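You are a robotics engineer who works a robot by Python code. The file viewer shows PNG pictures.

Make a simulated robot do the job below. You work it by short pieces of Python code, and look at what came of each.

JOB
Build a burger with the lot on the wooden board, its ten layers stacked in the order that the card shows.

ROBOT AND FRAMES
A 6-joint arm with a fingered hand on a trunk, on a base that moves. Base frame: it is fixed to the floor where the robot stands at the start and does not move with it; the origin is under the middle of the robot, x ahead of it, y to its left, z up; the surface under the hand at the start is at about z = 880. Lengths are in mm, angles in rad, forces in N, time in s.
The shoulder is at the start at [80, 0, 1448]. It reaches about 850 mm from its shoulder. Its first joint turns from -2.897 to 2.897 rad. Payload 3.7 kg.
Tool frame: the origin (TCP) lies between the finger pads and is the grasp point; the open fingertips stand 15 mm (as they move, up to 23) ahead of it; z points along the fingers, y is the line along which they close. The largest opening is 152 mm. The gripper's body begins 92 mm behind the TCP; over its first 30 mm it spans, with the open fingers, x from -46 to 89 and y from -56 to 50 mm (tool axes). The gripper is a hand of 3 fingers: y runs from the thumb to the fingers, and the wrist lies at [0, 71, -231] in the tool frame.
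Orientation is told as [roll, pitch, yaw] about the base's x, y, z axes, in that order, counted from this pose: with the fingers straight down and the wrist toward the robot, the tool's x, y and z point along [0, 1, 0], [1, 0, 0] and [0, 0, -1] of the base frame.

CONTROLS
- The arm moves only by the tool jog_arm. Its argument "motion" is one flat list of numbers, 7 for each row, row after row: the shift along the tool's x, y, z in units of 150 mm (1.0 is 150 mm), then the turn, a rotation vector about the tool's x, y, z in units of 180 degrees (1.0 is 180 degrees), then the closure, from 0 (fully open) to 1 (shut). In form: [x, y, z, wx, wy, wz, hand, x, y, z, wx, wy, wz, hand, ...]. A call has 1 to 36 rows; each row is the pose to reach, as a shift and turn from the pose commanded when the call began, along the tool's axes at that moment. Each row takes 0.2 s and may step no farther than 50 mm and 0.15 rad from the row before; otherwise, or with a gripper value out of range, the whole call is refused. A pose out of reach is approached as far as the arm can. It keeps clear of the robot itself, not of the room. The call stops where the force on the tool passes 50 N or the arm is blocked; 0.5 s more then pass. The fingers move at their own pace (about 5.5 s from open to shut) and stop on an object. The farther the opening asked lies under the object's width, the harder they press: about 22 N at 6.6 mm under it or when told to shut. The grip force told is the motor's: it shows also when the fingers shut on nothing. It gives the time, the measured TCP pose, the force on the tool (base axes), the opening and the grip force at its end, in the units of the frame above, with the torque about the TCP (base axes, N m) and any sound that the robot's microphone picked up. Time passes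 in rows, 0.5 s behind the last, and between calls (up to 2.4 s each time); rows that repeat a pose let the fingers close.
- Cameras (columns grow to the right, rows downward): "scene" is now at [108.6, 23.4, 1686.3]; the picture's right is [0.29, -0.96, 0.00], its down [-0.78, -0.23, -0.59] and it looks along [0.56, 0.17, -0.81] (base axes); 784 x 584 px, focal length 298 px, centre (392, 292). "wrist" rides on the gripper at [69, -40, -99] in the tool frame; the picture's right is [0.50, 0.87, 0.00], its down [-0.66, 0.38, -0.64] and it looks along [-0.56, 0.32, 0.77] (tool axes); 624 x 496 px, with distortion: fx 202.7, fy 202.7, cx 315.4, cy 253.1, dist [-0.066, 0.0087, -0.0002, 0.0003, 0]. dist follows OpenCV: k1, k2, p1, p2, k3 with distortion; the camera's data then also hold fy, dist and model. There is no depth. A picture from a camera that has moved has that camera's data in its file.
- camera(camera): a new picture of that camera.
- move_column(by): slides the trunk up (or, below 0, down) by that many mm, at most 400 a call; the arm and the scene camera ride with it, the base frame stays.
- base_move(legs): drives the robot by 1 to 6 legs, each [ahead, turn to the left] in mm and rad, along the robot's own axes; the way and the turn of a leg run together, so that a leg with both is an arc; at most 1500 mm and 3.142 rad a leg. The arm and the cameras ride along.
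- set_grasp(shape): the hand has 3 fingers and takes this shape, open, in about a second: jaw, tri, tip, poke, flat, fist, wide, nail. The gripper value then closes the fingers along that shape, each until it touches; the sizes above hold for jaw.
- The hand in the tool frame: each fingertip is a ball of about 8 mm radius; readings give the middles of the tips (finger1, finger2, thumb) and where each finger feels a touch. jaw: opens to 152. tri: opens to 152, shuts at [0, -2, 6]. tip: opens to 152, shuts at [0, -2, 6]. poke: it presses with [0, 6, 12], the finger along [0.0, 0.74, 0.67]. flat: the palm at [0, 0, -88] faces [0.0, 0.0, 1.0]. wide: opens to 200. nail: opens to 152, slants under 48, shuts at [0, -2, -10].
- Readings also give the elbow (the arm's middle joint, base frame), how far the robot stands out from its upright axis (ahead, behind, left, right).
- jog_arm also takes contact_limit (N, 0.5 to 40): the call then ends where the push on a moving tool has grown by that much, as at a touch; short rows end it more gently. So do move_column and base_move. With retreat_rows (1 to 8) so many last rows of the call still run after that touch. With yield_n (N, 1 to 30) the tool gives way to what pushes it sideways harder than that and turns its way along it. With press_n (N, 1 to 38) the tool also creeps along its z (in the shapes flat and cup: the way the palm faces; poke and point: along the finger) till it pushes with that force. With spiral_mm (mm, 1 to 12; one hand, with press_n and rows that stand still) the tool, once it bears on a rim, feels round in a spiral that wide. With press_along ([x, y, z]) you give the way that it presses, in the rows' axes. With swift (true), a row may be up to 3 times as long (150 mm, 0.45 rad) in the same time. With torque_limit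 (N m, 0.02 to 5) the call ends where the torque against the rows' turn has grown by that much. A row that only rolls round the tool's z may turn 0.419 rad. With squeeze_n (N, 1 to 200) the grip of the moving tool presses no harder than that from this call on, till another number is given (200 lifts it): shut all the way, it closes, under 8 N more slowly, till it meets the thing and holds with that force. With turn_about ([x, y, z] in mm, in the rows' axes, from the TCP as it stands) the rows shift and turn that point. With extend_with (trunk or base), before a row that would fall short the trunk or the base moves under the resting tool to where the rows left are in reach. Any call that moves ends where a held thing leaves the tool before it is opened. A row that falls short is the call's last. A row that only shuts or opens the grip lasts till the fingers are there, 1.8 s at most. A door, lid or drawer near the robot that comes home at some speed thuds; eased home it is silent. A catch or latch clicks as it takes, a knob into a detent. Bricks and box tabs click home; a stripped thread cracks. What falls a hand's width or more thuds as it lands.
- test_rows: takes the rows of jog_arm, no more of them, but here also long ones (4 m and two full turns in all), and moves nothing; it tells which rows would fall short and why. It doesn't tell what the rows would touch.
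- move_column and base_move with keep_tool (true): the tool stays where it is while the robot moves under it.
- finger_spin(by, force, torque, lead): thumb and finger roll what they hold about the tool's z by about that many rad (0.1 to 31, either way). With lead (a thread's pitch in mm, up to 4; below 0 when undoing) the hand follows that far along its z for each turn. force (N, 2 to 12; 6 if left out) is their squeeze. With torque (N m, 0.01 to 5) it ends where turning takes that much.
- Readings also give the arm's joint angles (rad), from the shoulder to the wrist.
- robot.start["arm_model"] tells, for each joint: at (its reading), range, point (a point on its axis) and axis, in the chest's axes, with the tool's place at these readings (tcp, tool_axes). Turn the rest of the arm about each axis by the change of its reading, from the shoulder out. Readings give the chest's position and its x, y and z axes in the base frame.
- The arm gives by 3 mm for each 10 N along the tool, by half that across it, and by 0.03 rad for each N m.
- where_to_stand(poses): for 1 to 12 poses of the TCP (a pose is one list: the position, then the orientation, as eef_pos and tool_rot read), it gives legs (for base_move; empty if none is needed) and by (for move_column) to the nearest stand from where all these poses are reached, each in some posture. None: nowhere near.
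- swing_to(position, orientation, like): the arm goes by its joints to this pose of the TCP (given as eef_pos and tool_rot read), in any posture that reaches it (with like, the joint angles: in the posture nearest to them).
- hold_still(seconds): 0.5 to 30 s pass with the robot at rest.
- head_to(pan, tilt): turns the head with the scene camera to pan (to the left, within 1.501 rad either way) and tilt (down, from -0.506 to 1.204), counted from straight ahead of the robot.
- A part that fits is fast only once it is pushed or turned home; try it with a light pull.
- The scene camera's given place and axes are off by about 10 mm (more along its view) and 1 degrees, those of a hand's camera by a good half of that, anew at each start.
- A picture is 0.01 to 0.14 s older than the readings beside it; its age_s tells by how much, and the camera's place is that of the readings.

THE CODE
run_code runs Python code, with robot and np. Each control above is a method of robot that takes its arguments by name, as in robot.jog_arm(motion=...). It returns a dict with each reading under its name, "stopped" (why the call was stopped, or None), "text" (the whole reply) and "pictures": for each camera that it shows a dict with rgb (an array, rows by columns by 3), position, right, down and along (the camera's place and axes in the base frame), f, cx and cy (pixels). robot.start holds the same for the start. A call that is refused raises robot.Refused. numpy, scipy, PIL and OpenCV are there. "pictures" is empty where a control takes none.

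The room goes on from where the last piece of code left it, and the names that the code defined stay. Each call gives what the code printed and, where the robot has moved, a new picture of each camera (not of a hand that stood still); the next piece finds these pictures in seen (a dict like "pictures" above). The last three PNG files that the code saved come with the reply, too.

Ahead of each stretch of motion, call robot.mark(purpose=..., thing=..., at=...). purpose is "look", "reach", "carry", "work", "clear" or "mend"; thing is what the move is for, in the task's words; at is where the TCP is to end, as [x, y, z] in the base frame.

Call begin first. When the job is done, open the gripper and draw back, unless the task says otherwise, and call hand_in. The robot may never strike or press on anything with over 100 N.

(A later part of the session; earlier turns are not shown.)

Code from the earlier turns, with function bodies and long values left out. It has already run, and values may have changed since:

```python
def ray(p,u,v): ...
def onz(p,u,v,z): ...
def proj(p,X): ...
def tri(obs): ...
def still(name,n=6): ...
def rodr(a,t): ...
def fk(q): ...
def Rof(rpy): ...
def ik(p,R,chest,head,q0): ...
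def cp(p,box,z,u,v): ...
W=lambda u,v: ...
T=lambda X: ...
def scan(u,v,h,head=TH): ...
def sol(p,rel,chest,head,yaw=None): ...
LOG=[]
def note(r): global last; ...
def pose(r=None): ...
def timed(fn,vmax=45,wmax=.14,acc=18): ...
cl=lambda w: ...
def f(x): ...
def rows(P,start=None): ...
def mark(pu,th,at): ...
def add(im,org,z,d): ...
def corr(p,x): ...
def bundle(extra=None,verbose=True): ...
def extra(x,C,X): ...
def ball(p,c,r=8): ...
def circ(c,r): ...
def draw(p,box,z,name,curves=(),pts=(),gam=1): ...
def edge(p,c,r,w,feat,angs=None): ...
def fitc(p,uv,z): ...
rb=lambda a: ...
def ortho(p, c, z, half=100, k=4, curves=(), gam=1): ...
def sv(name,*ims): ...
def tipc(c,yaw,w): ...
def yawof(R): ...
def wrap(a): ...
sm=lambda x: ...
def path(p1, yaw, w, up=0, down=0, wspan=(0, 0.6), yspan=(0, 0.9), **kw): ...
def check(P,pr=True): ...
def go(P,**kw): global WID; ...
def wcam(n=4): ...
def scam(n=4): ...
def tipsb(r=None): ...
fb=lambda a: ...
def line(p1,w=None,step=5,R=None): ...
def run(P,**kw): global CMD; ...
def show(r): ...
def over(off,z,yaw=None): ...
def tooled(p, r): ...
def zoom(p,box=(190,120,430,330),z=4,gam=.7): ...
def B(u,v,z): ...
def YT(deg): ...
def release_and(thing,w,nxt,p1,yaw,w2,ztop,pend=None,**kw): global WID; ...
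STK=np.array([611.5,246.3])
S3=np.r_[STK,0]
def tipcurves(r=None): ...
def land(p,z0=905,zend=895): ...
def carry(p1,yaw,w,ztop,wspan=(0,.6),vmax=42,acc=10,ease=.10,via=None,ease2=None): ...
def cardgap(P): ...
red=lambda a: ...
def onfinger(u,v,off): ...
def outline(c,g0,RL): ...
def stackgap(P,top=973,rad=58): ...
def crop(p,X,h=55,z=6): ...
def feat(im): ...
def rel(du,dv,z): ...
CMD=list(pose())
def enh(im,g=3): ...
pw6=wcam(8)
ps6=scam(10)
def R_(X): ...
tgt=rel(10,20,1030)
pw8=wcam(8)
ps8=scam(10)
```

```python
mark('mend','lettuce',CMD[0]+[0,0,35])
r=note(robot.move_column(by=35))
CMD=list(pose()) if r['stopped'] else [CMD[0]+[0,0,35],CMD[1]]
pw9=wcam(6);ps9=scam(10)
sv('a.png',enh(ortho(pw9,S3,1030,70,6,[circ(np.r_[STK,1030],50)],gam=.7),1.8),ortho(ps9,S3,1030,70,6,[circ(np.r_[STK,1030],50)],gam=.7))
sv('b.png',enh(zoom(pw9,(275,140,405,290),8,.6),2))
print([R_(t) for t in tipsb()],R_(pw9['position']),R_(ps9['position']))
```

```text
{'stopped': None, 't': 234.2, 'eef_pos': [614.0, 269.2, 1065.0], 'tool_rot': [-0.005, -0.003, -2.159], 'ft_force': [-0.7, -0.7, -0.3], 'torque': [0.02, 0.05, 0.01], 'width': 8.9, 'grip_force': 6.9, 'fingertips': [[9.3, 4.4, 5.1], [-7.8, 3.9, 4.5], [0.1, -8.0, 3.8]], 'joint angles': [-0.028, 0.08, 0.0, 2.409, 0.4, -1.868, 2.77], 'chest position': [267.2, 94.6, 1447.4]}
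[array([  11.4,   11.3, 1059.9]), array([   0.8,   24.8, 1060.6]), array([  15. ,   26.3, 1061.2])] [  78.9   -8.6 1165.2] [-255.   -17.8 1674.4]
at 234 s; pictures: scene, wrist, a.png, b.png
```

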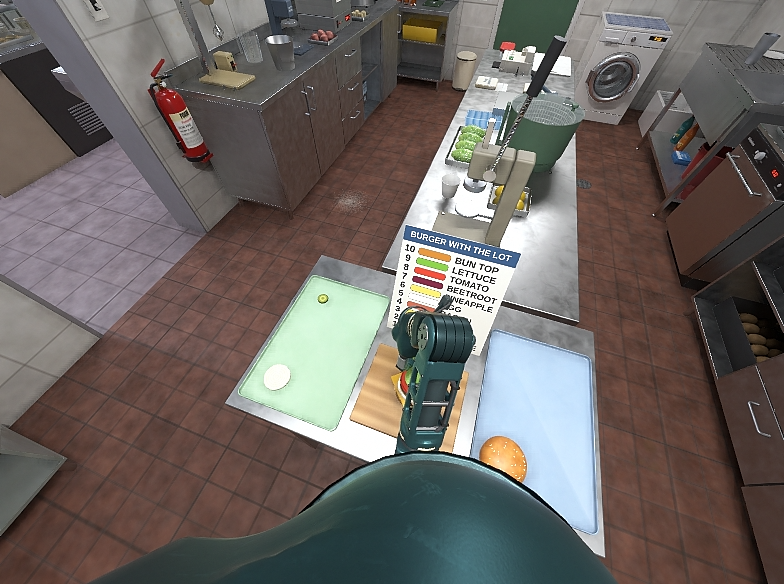

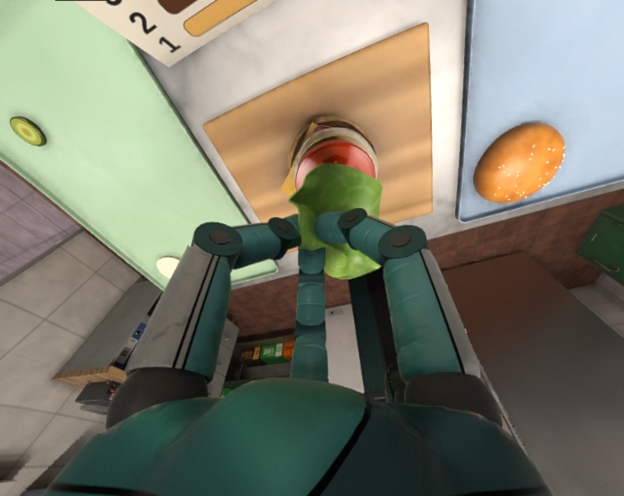

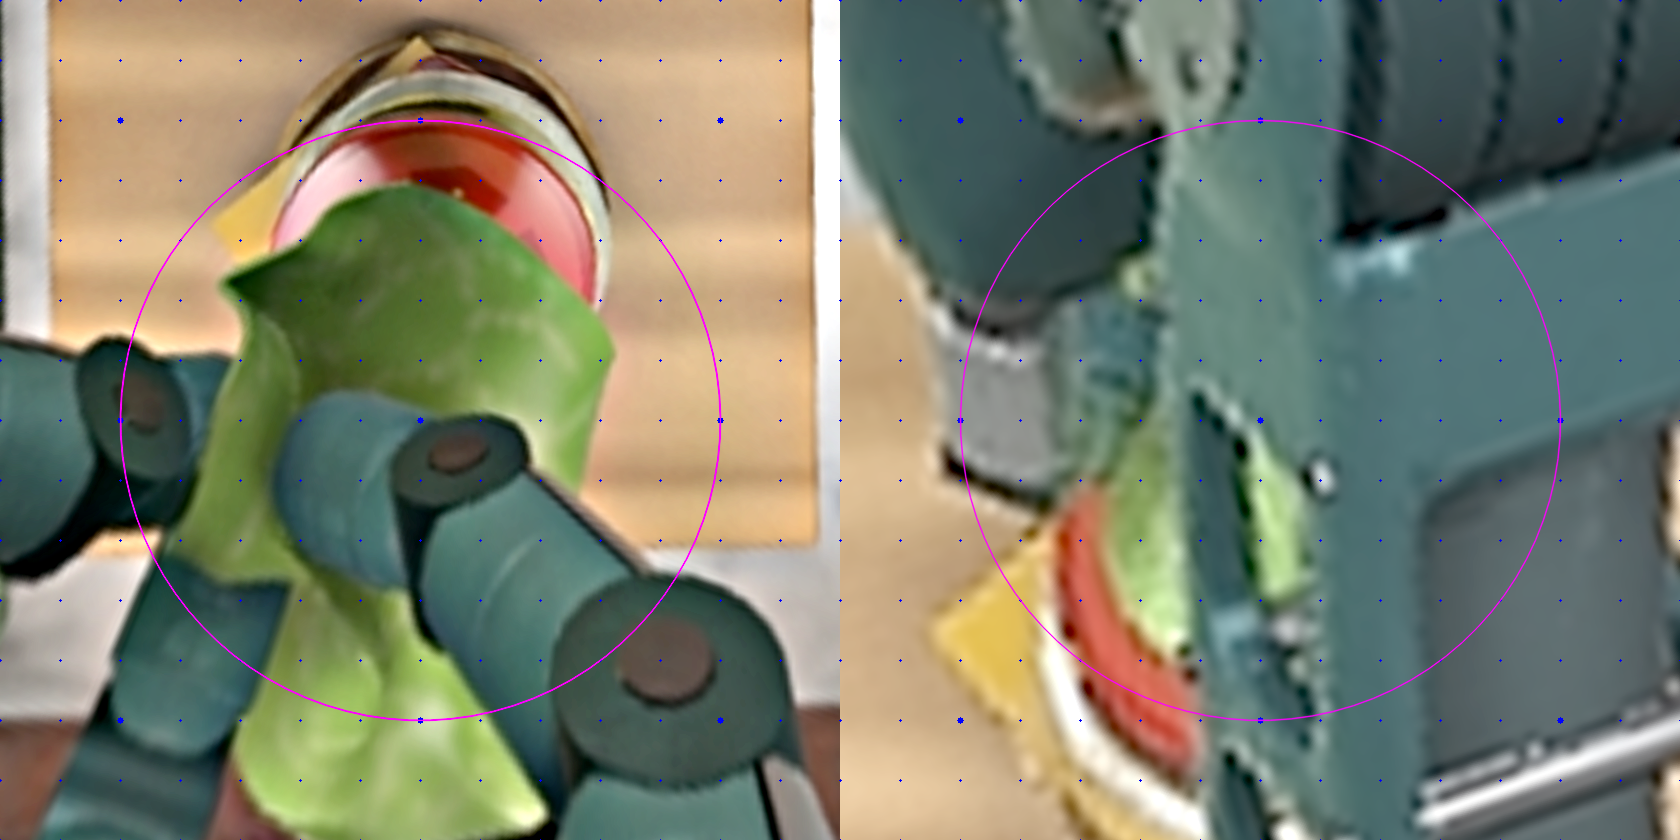

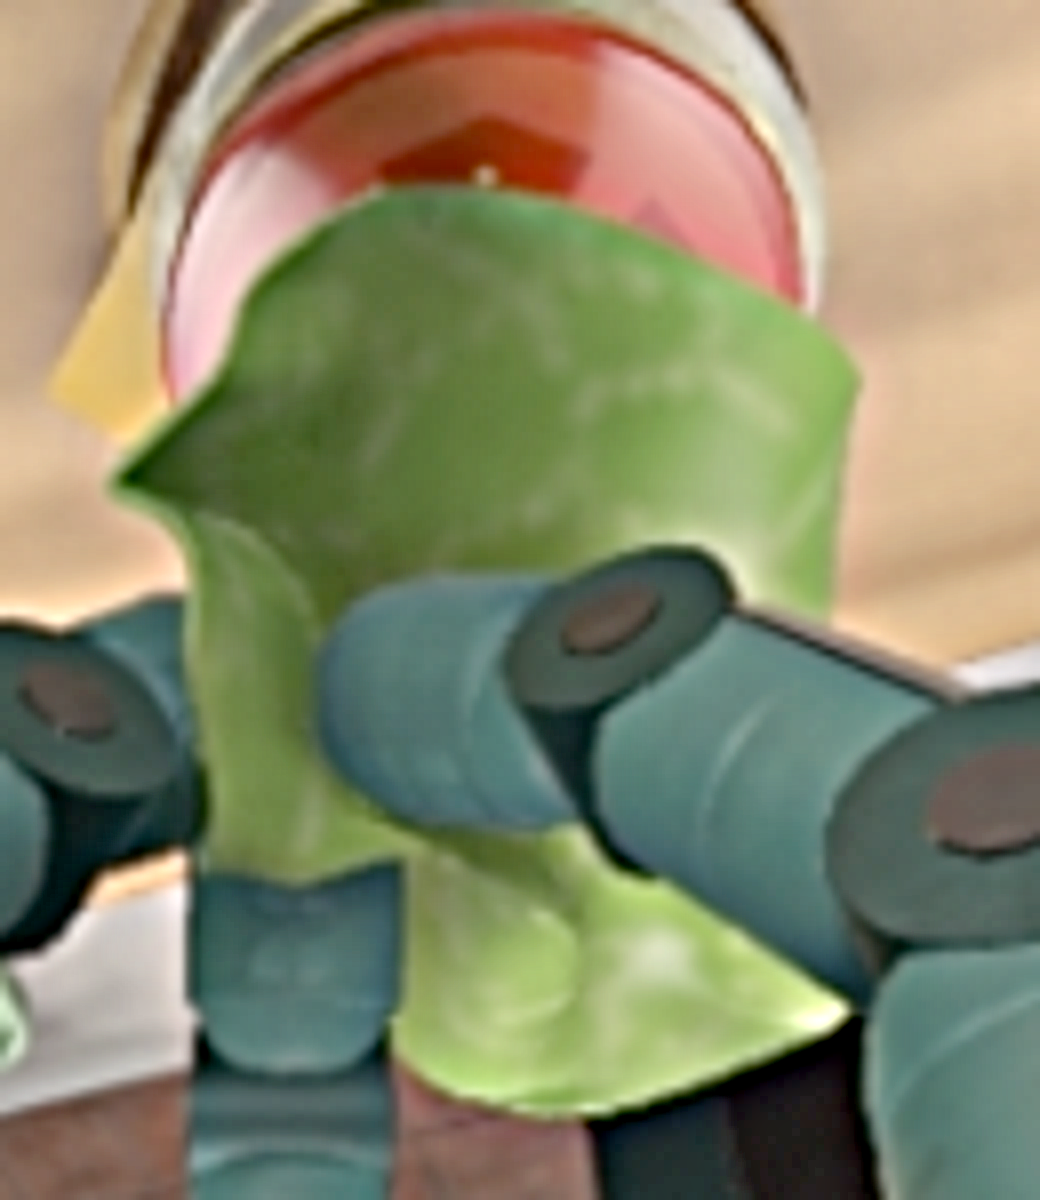

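```python
from scipy.interpolate import CubicSpline
W=np.array([R_(CMD[0]),(11,9,1045),(12,3,1024),(13,11,1014),(14,24,1013),(15,33,1009),(15,34,999)],float)
s=np.r_[0,np.cumsum(np.linalg.norm(np.diff(W,axis=0),axis=1))];cs_=CubicSpline(s/s[-1],W,bc_type='natural')
R0=CMD[1]
P=timed(lambda x:(rel(*cs_(x)),R0,1.0),vmax=9,acc=4)
print([tuple(R_(p).round()) for p,_,_ in P])
mark('mend','lettuce',P[-1][0])
r=go(P)
pwA=wcam(4);psA=scam(8)
sv('a.png',enh(ortho(pwA,S3,978,70,6,[circ(np.r_[STK,978],50),circ(np.r_[STK,978],38)],gam=.7),1.5),ortho(psA,S3,978,70,6,[circ(np.r_[STK,978],50)],gam=.7))
sv('b.png',zoom(pwA,(250,140,450,300),6,.6))
```

```text
[(np.float64(10.0), np.float64(19.0), np.float64(1062.0)), (np.float64(10.0), np.float64(15.0), np.float64(1057.0)), (np.float64(11.0), np.float64(11.0), np.float64(1049.0)), (np.float64(11.0), np.float64(7.0), np.float64(1042.0)), (np.float64(11.0), np.float64(4.0), np.float64(1035.0)), (np.float64(12.0), np.float64(3.0), np.float64(1027.0)), (np.float64(12.0), np.float64(5.0), np.float64(1019.0)), (np.float64(13.0), np.float64(12.0), np.float64(1014.0)), (np.float64(14.0), np.float64(20.0), np.float64(1013.0)), (np.float64(14.0), np.float64(28.0), np.float64(1012.0)), (np.float64(15.0), np.float64(34.0), np.float64(1007.0)), (np.float64(15.0), np.float64(34.0), np.float64(1001.0)), (np.float64(15.0), np.float64(34.0), np.float64(999.0))]
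every row is in reach 0.0
{'stopped': None, 't': 237.1, 'eef_pos': [613.7, 283.2, 998.6], 'tool_rot': [-0.005, -0.003, -2.159], 'ft_force': [1.2, 0.2, 0.7], 'torque': [0.01, -0.04, 0.03], 'width': 8.9, 'grip_force': 6.9, 'fingertips': [[9.3, 4.4, 5.1], [-7.8, 3.9, 4.5], [0.1, -8.0, 3.8]], 'joint angles': [-0.082, -0.037, 0.0, 2.234, 0.351, -1.581, 2.697], 'chest position': [267.0, 94.4, 1447.4]}
at 237 s; pictures: scene, wrist, a.png, b.png
```

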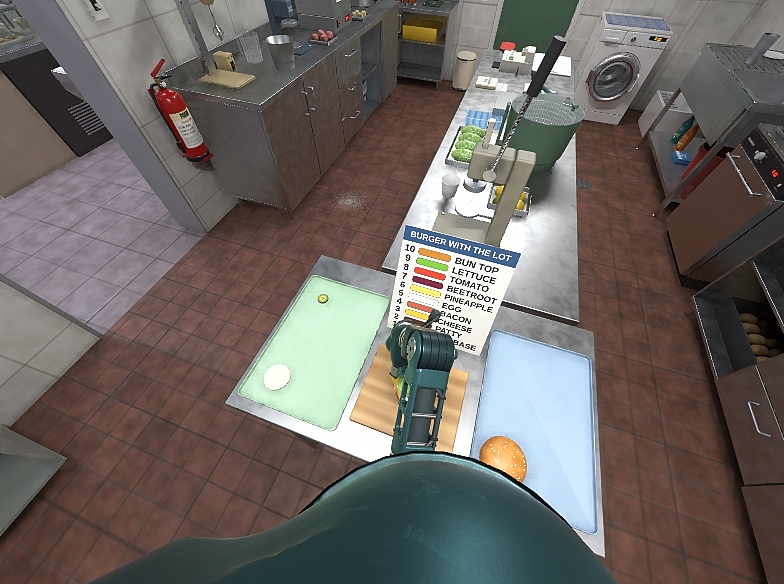

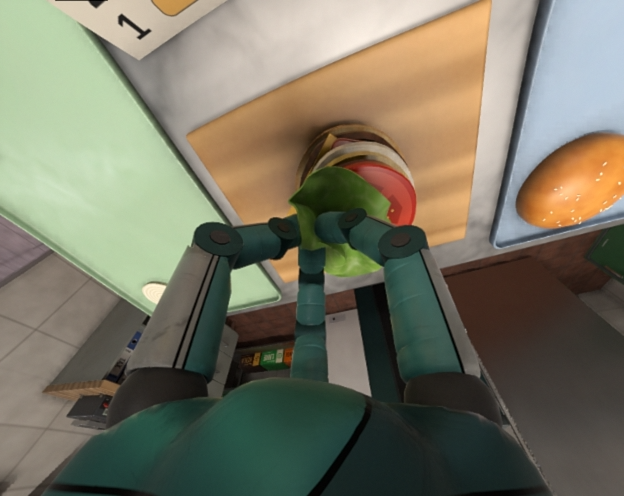

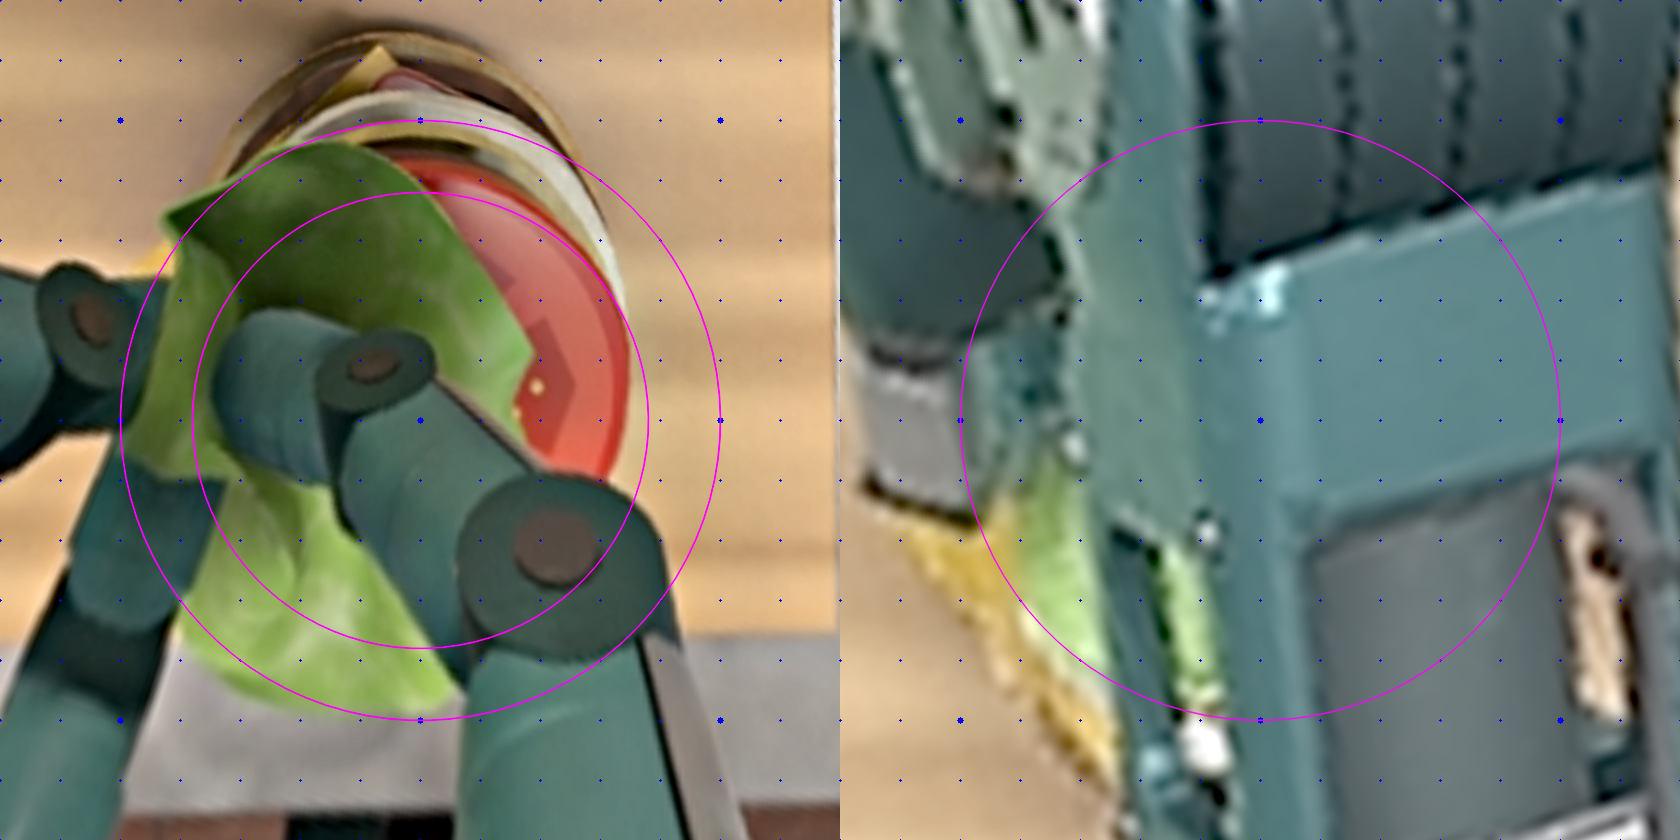

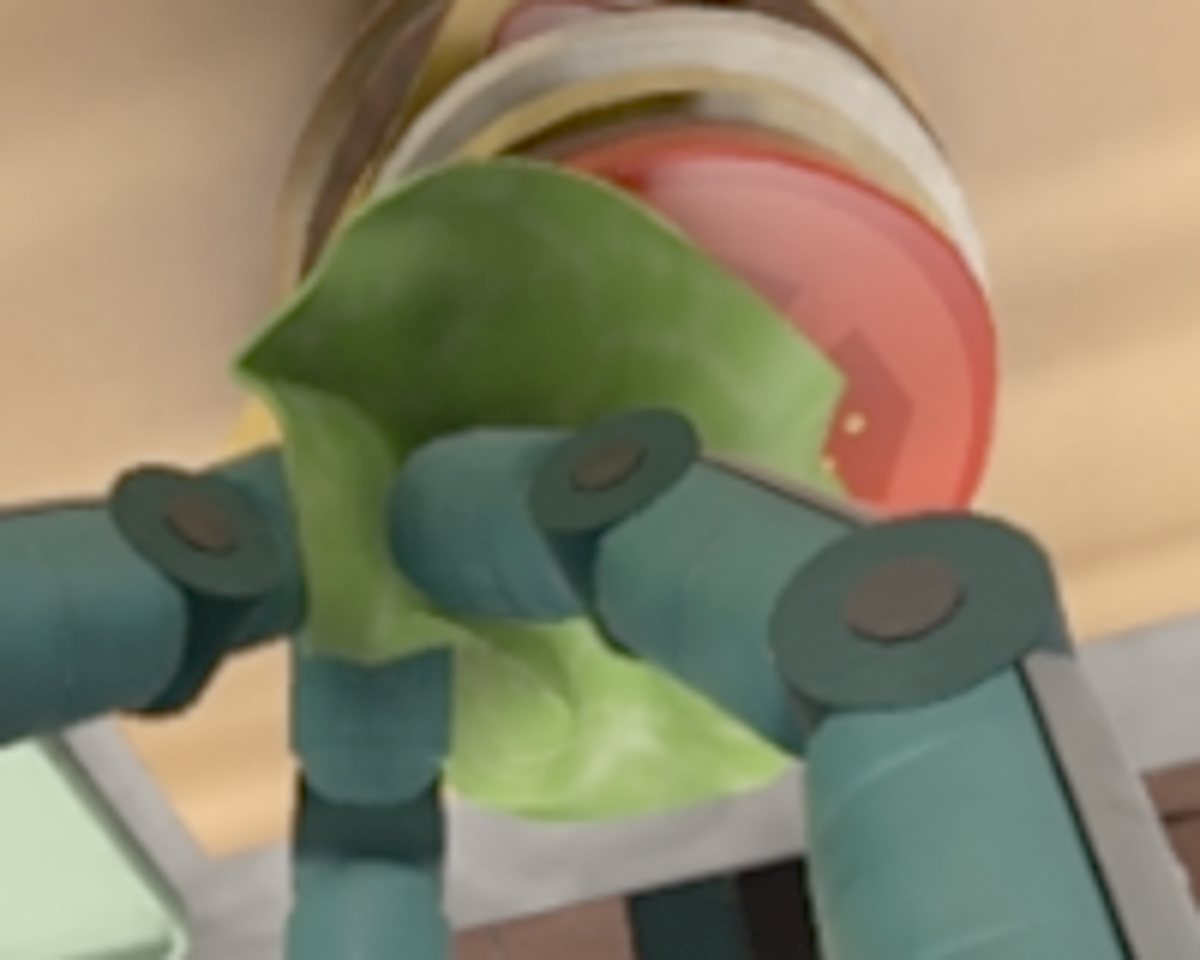

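```python
tgt=rel(14,26,995)
mark('carry','lettuce',tgt)
P=line(tgt,step=3.2)
P=[(p,R,1.0) for p,R,c in P]+[(tgt,CMD[1],cl(w)) for w in (14,20,26,32,38)]
r=go(P)
pwA=wcam(4);psA=scam(8)
sv('a.png',enh(ortho(pwA,S3,978,70,6,[circ(np.r_[STK,978],50),circ(np.r_[STK,978],38)],gam=.7),1.5),ortho(psA,S3,978,70,6,[circ(np.r_[STK,978],50)],gam=.7))
sv('b.png',zoom(pwA,(250,140,450,300),6,.6))
```

```text
every row is in reach 0.0
{'stopped': None, 't': 240.0, 'eef_pos': [615.1, 276.1, 995.7], 'tool_rot': [-0.005, -0.001, -2.159], 'ft_force': [-0.5, 0.9, -0.2], 'mean force': [-0.04, 0.01, 0.04], 'torque': [0.0, 0.0, -0.04], 'width': 38.0, 'grip_force': 0.1, 'fingertips': [[22.8, 13.1, 5.2], [-23.3, 12.8, 5.9], [-0.7, -26.6, 5.8]], 'joint angles': [-0.054, -0.045, 0.0, 2.231, 0.368, -1.578, 2.672], 'chest position': [267.0, 94.5, 1447.4]}
at 240 s; pictures: scene, wrist, a.png, b.png
```

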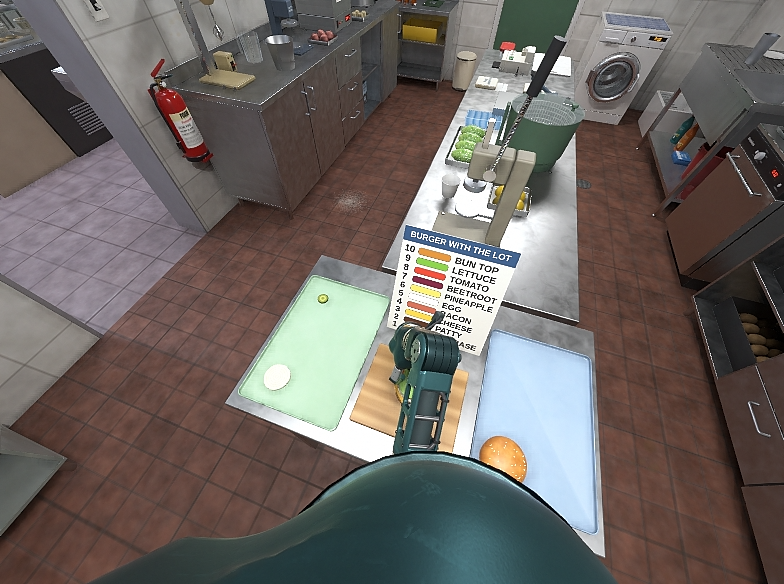

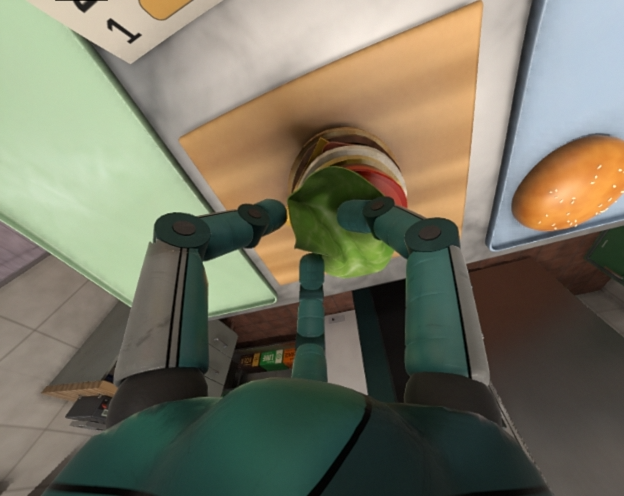

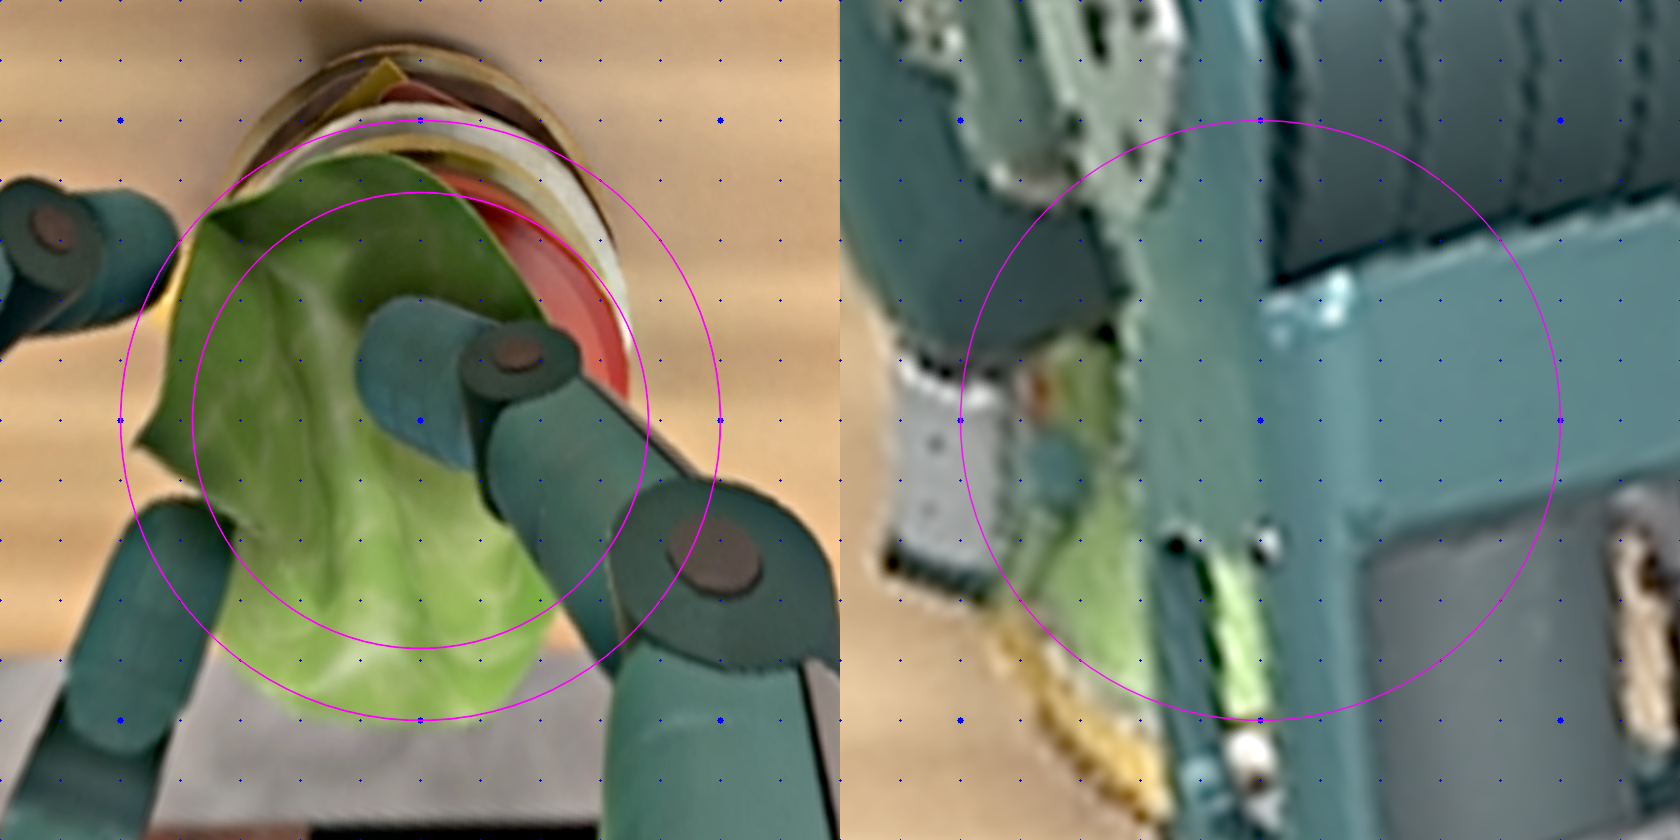

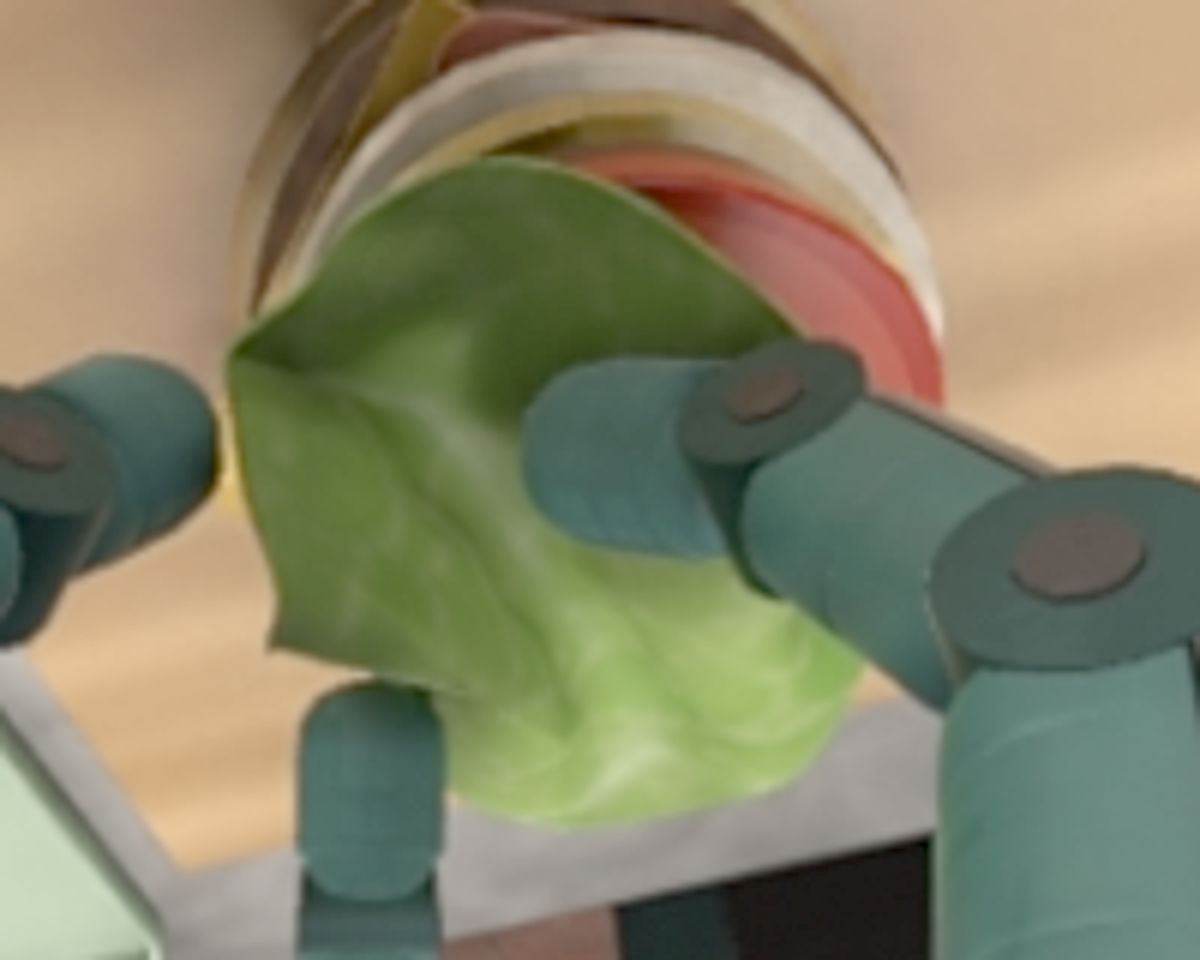

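```python
B0=B(572,-178,890)
sv('a.png',ortho(psA,B0,890,90,4,[circ(B0,53)]),ortho(pw6,B0,890,90,4,[circ(B0,53)]))
sv('b.png',ortho(pwA,B0,890,90,4,[circ(B0,53)]),crop(pwA,B(572,-178,905),60,6))
tb=B(572,-178,945)
P=carry(tb,YT(-175),124,1038,wspan=(.15,.8),ease=.16,ease2=.06,vmax=34,acc=9)
check(P);print(cardgap(P),stackgap(P,top=1002,rad=50))
```

```text
[ 670.1   89.8 1002.1] -2.16 38 [-0.05 -0.03  2.24  0.37 -1.6   2.67] 0.0 [ 386.   21. 1105.]
[ 670.1   89.8 1018. ] -2.16 38 [-0.05 -0.01  2.28  0.37 -1.66  2.7 ] 0.0 [ 395.   22. 1106.]
[ 671.3   75.6 1035. ] -2.19 54 [-0.    0.02  2.33  0.39 -1.74  2.71] 0.0 [ 405.   21. 1107.]
[ 671.9   42.4 1038. ] -2.25 67 [ 0.12  0.02  2.34  0.42 -1.76  2.68] 0.0 [ 405.   16. 1107.]
[ 669.2    9.  1038. ] -2.32 77 [ 0.24  0.02  2.34  0.45 -1.78  2.65] 0.0 [ 403.   11. 1107.]
[ 663.2  -23.9 1038. ] -2.39 84 [ 0.36  0.02  2.35  0.48 -1.8   2.61] 0.0 [ 401.    7. 1107.]
[ 653.8  -56.  1038. ] -2.46 92 [ 0.48  0.01  2.35  0.51 -1.81  2.58] 0.0 [ 399.    3. 1107.]
[ 641.   -86.9 1038. ] -2.52 99 [ 0.6   0.01  2.35  0.54 -1.83  2.55] 0.0 [ 396.   -1. 1107.]
[ 624.7 -116.2 1037.3] -2.59 107 [ 0.72  0.01  2.35  0.57 -1.85  2.51] 0.0 [ 392.   -5. 1107.]
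[ 605.8 -142.7 1030.4] -2.66 115 [ 0.84 -0.01  2.34  0.59 -1.84  2.47] 0.0 [ 386.   -4. 1106.]
[ 586.7 -164.2 1013.6] -2.72 124 [ 0.95 -0.04  2.3   0.6  -1.8   2.39] 0.0 [ 376.    2. 1105.]
[ 574.2 -176.1  987.2] -2.76 124 [ 1.01 -0.08  2.23  0.6  -1.72  2.31] 0.0 [ 367.   13. 1104.]
[ 572.  -178.   964.5] -2.77 124 [ 1.02 -0.11  2.16  0.6  -1.65  2.26] 0.0 [ 362.   21. 1104.]
[ 572.  -178.   950.3] -2.77 124 [ 1.02 -0.12  2.12  0.6  -1.6   2.22] 0.0 [ 359.   25. 1104.]
[ 572. -178.  945.] -2.77 124 [ 1.02 -0.13  2.1   0.59 -1.58  2.21] 0.0 [ 358.   26. 1104.]
every row is in reach 0.0
[108. 115. 121. 125. 131. 137. 144. 152. 163. 178. 192. 199. 194. 189. 187.] [ -9.   0.  17.  20.  20.  26.  47.  73. 100. 125. 147. 161. 163. 163. 163.]
at 240 s; pictures: scene, wrist, a.png, b.png
```

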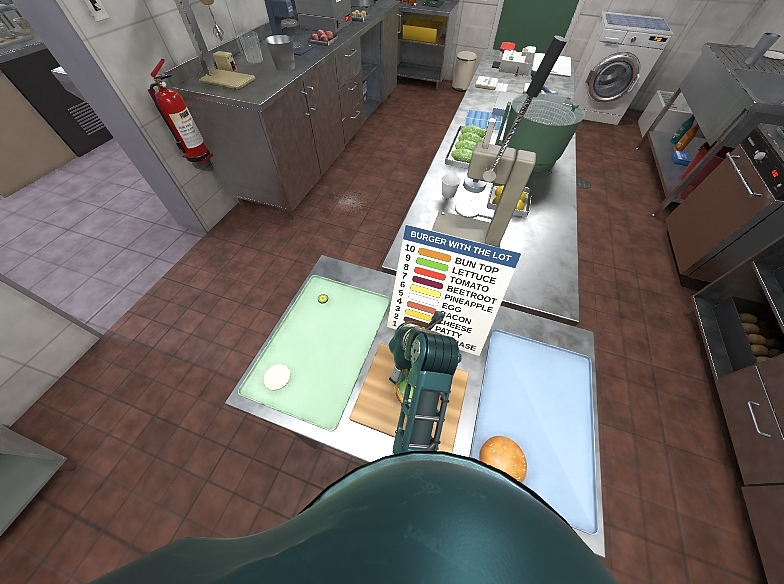

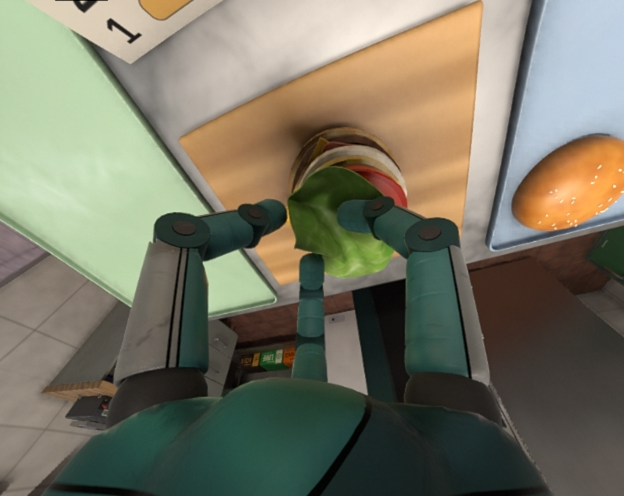

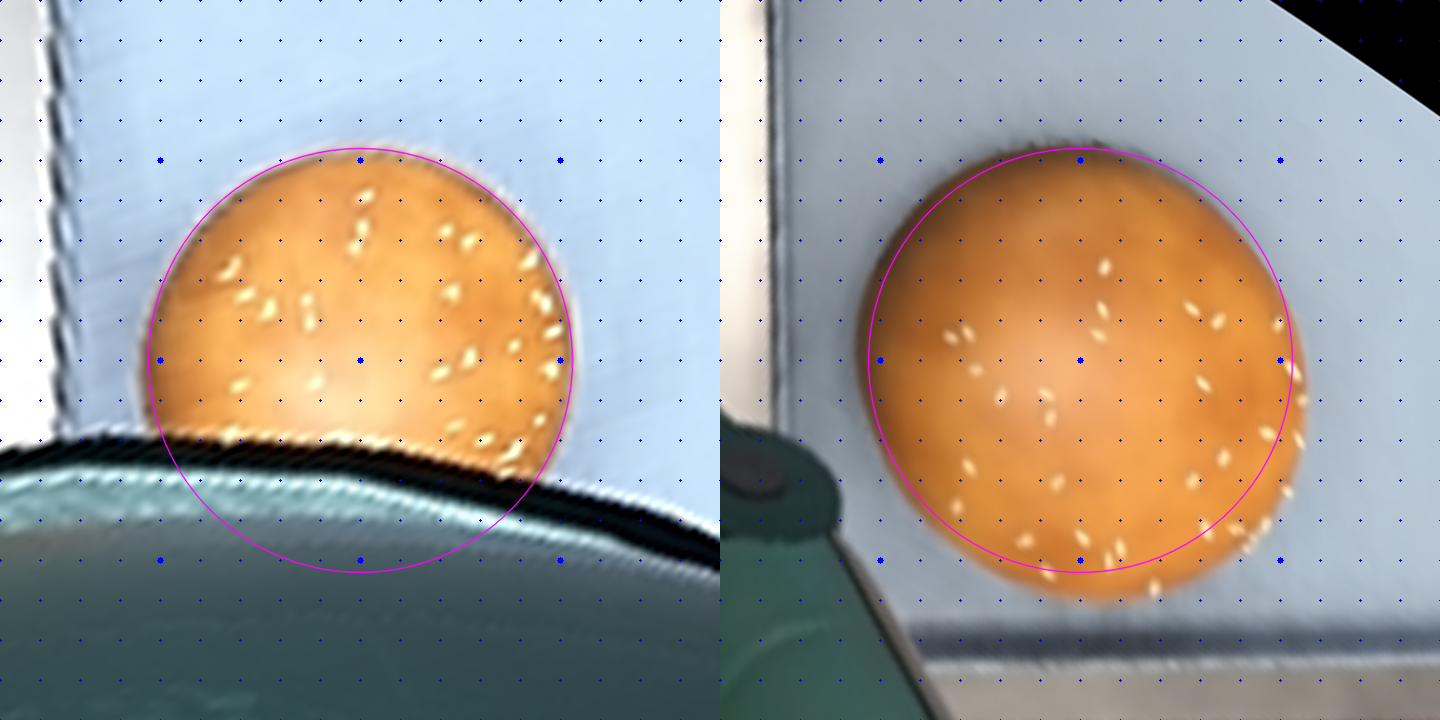

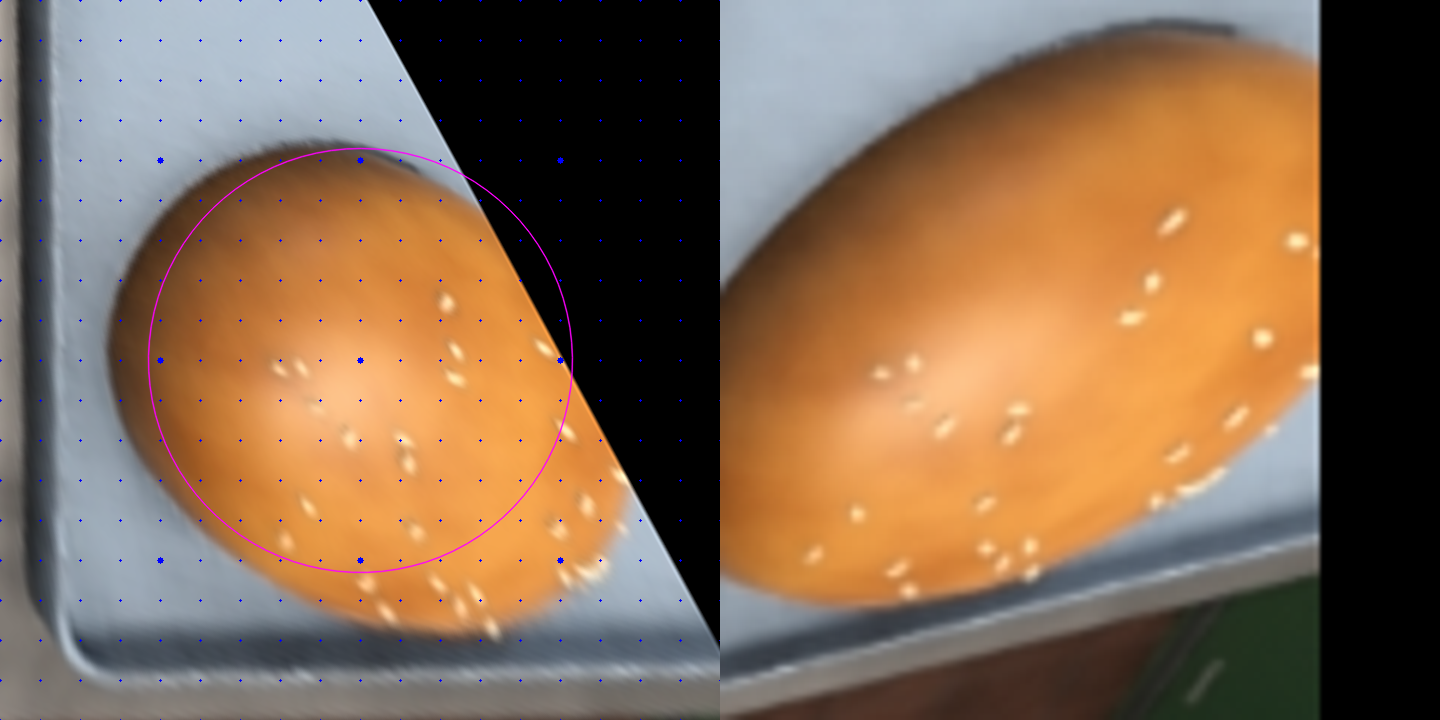

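```python
tb=B(570,-177,938)
P=carry(tb,YT(-175),122,1038,wspan=(.15,.75),ease=.16,ease2=.06,vmax=32,acc=9)
mark('reach','bun top',B(570,-177,902))
r=go(P)
pwB=wcam(4);psB=scam(10)
B0=B(570,-177,890)
sv('a.png',ortho(pwB,B0,890,90,5,[circ(B0,53)]+[circ(np.r_[t[:2],890],8) for t in tipsb()],gam=.8))
sv('b.png',ortho(psB,S3,978,70,6,[circ(np.r_[STK,978],50)],gam=1.1),ortho(ps6,S3,978,70,6,[circ(np.r_[STK,978],50)],gam=1.1))
```

```text
every row is in reach 0.0
{'stopped': None, 't': 243.8, 'eef_pos': [596.1, -8.5, 938.9], 'tool_rot': [-0.005, -0.005, -2.768], 'ft_force': [-0.3, 0.3, 0.7], 'torque': [0.06, 0.0, -0.01], 'width': 119.8, 'grip_force': 0.0, 'fingertips': [[60.5, 34.3, 5.5], [-60.2, 34.9, 6.5], [0.6, -68.2, 5.9]], 'joint angles': [1.028, -0.133, 0.0, 2.089, 0.595, -1.576, 2.197], 'chest position': [267.0, 94.4, 1447.4]}
at 244 s; pictures: scene, wrist, a.png, b.png
```

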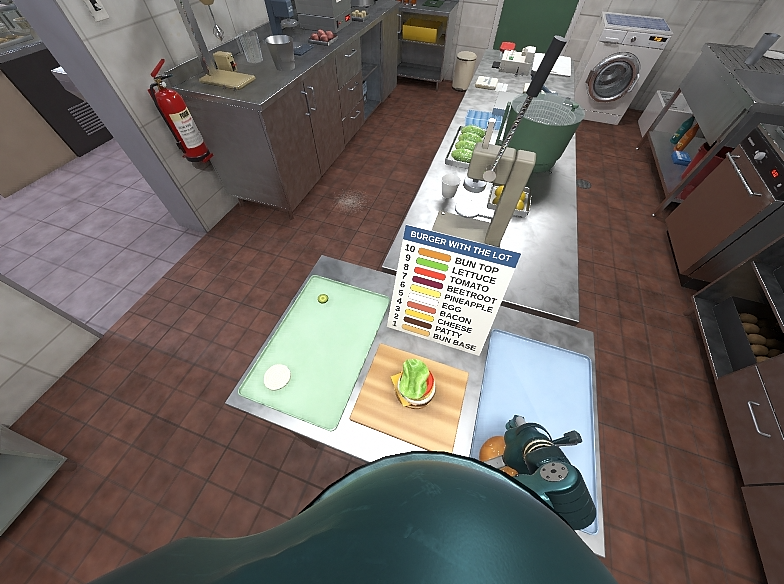

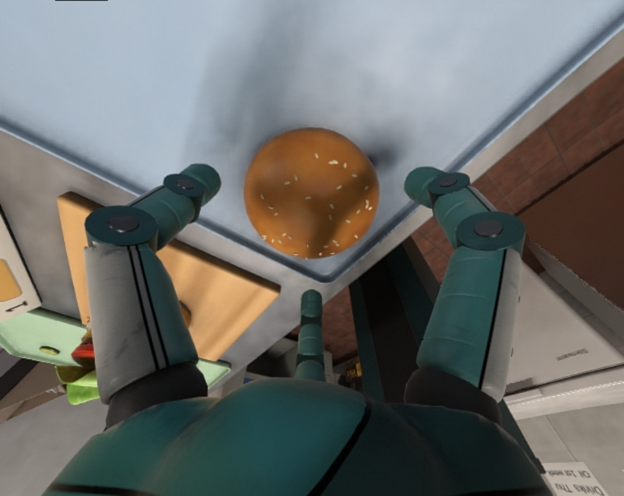

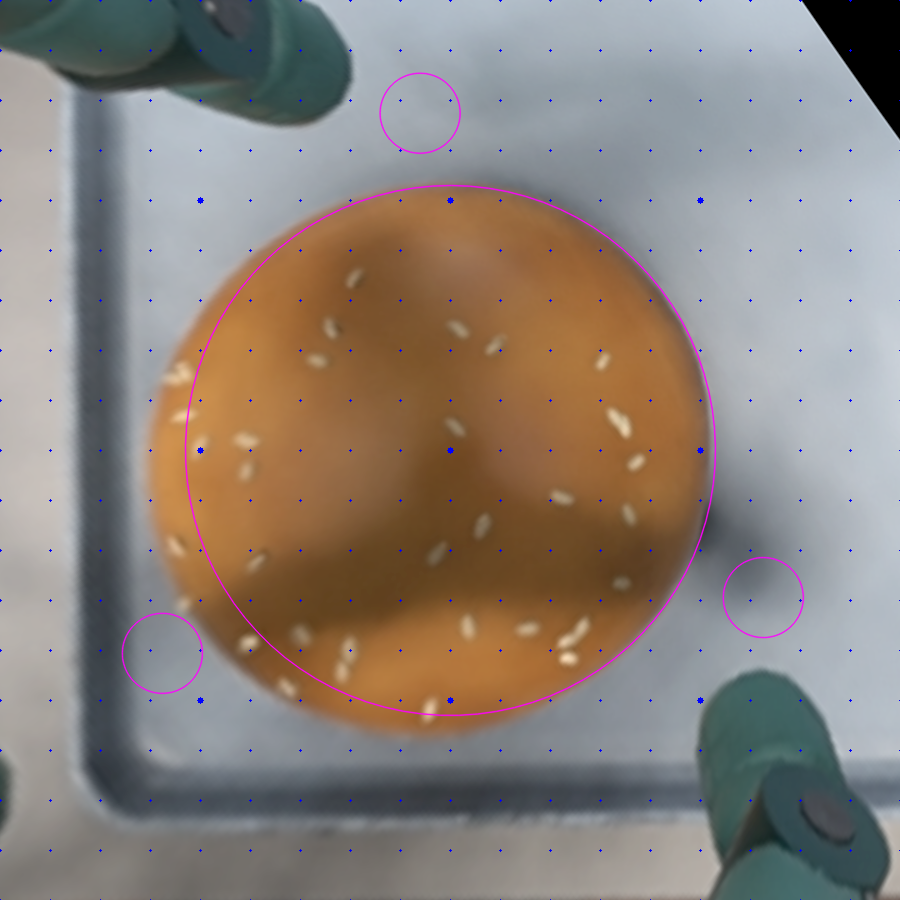

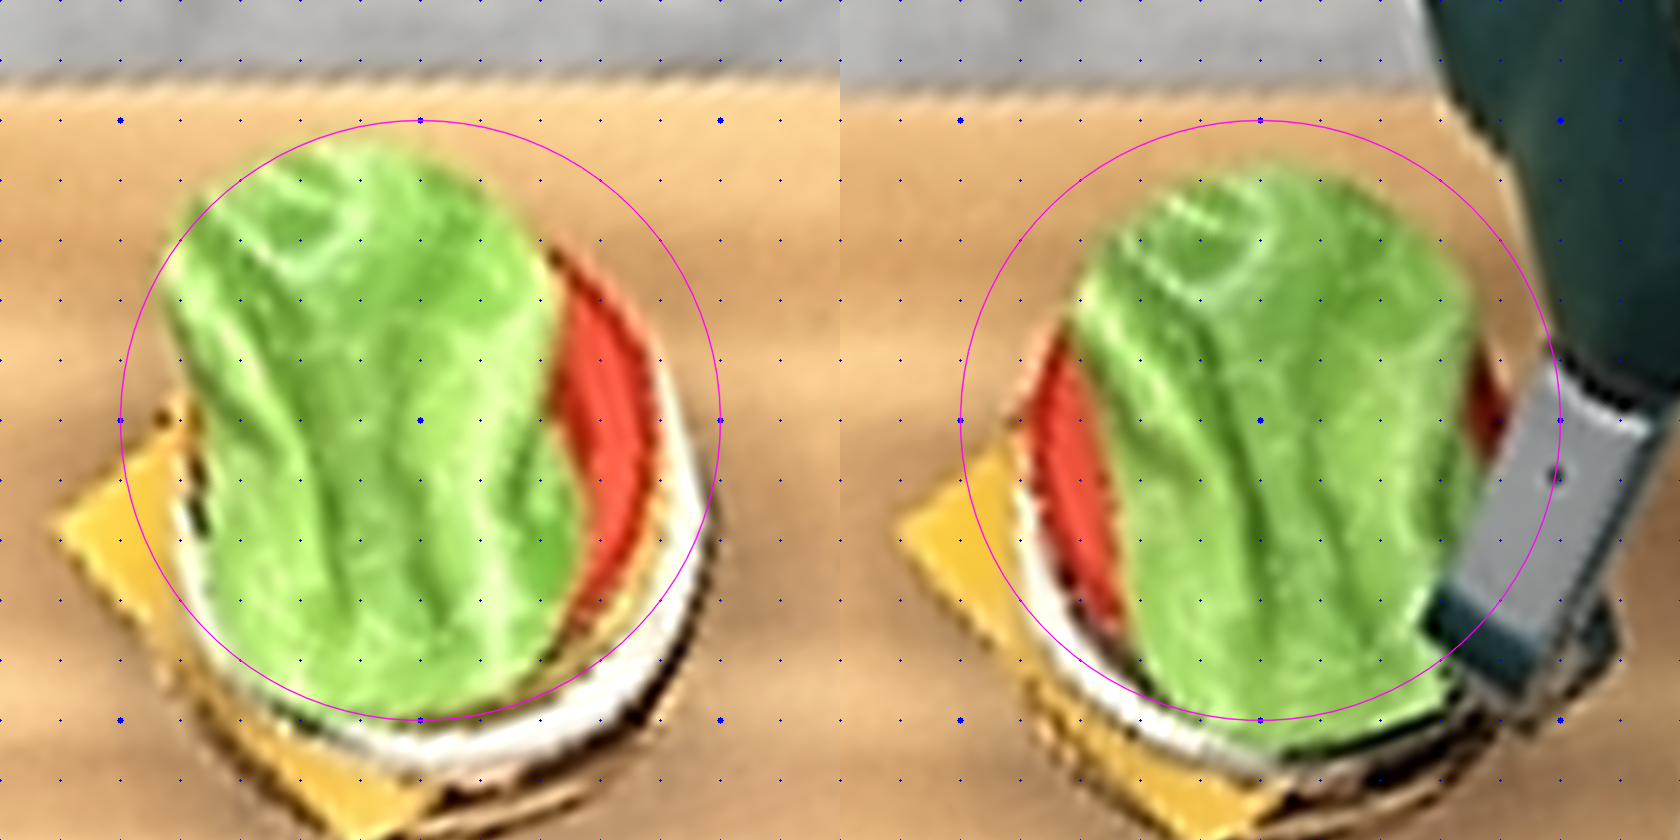

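```python
for i,r_ in enumerate(LOG[:15]):
    print(i,r_['t'],np.round(T(np.array(r_['eef_pos']))),r_['width'],r_['grip_force'],r_['ft_force'],r_.get('touch'),r_['stopped'])
tb=B(570.5,-177,901)
p0=CMD[0]
P=[(p0+(tb-p0)*k,CMD[1],cl(117)) for k in (.15,.38,.62,.82,.94,1)]
r=go(P)
```

```text
0 5.5 [ 427. -470. 1041.] 131.5 0.1 [-0.2, 0.0, 0.2] None None
1 9.0 [ 846. -288. 1040.] 131.5 0.2 [0.2, -0.3, -0.3] None None
2 10.4 [ 843. -287.  973.] 131.5 0.0 [-0.5, 0.4, 0.2] None None
3 11.9 [ 843. -302.  920.] 115.4 0.0 [-0.7, 0.4, 0.2] None None
4 13.4 [ 814. -276.  921.] 115.4 0.0 [-0.4, -0.3, -0.1] None None
5 15.4 [ 813. -276.  900.] 114.4 0.1 [-0.2, -0.3, 1.1] [[59.7, 34.3, 14.8], None, None] stopped in row 7: the force on the tool changed by as much as was asked; the commanded pose now lies on the row's line, as far along as the tool got
6 16.7 [ 813. -276.  900.] 98.1 6.0 [0.4, -0.6, 0.5] [[42.6, 25.3, 6.1], [-42.8, 25.9, 6.0], [1.2, -53.8, 3.9]] None
7 19.9 [654.  65. 923.] 93.3 6.0 [0.1, 0.4, -0.6] [[39.9, 23.7, 6.5], [-40.4, 24.1, 5.9], [2.7, -51.7, 2.7]] None
8 21.5 [655.  64. 912.] 94.6 2.7 [0.1, 0.4, 0.1] [[41.5, 25.3, 7.4], [-41.2, 25.2, 7.3], [2.2, -51.9, 3.4]] stopped in row 5: the force on the tool changed by as much as was asked; the commanded pose now lies on the row's line, as far along as the tool got
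9 23.0 [655.  64. 912.] 117.0 0.0 [-0.7, 0.7, -0.1] None None
10 26.2 [ 705. -304.  919.] 109.5 0.2 [0.3, 0.0, 0.4] None None
11 28.8 [ 708. -307.  901.] 95.0 3.7 [0.4, -0.3, -0.2] [[44.3, 24.0, 8.2], [-43.7, 24.4, 6.3], [0.3, -48.2, 6.8]] None
12 32.1 [656.  63. 938.] 94.3 4.4 [0.3, 0.2, -0.7] [[42.8, 24.1, 6.6], [-44.0, 23.7, 6.0], [0.4, -48.3, 7.4]] None
13 33.4 [655.  63. 932.] 94.1 3.8 [-0.2, -0.4, 0.4] [[43.8, 24.2, 5.7], [-44.5, 23.9, 5.5], [-1.0, -48.7, 5.9]] stopped in row 4: the force on the tool changed by as much as was asked; the commanded pose now lies on the row's line, as far along as the tool got
14 34.5 [656.  63. 932.] 104.5 0.0 [0.1, -0.7, -0.3] None None
every row is in reach 0.0
{'stopped': None, 't': 245.3, 'eef_pos': [596.3, -8.5, 901.6], 'tool_rot': [-0.005, -0.005, -2.768], 'ft_force': [0.2, 0.0, -0.6], 'torque': [0.01, 0.01, -0.01], 'width': 116.2, 'grip_force': 0.0, 'fingertips': [[57.8, 32.6, 5.8], [-56.9, 32.4, 6.4], [0.4, -67.3, 6.3]], 'joint angles': [1.026, -0.154, 0.0, 1.965, 0.599, -1.454, 2.119], 'chest position': [267.0, 94.4, 1447.4]}
at 245 s; pictures: scene, wrist
```

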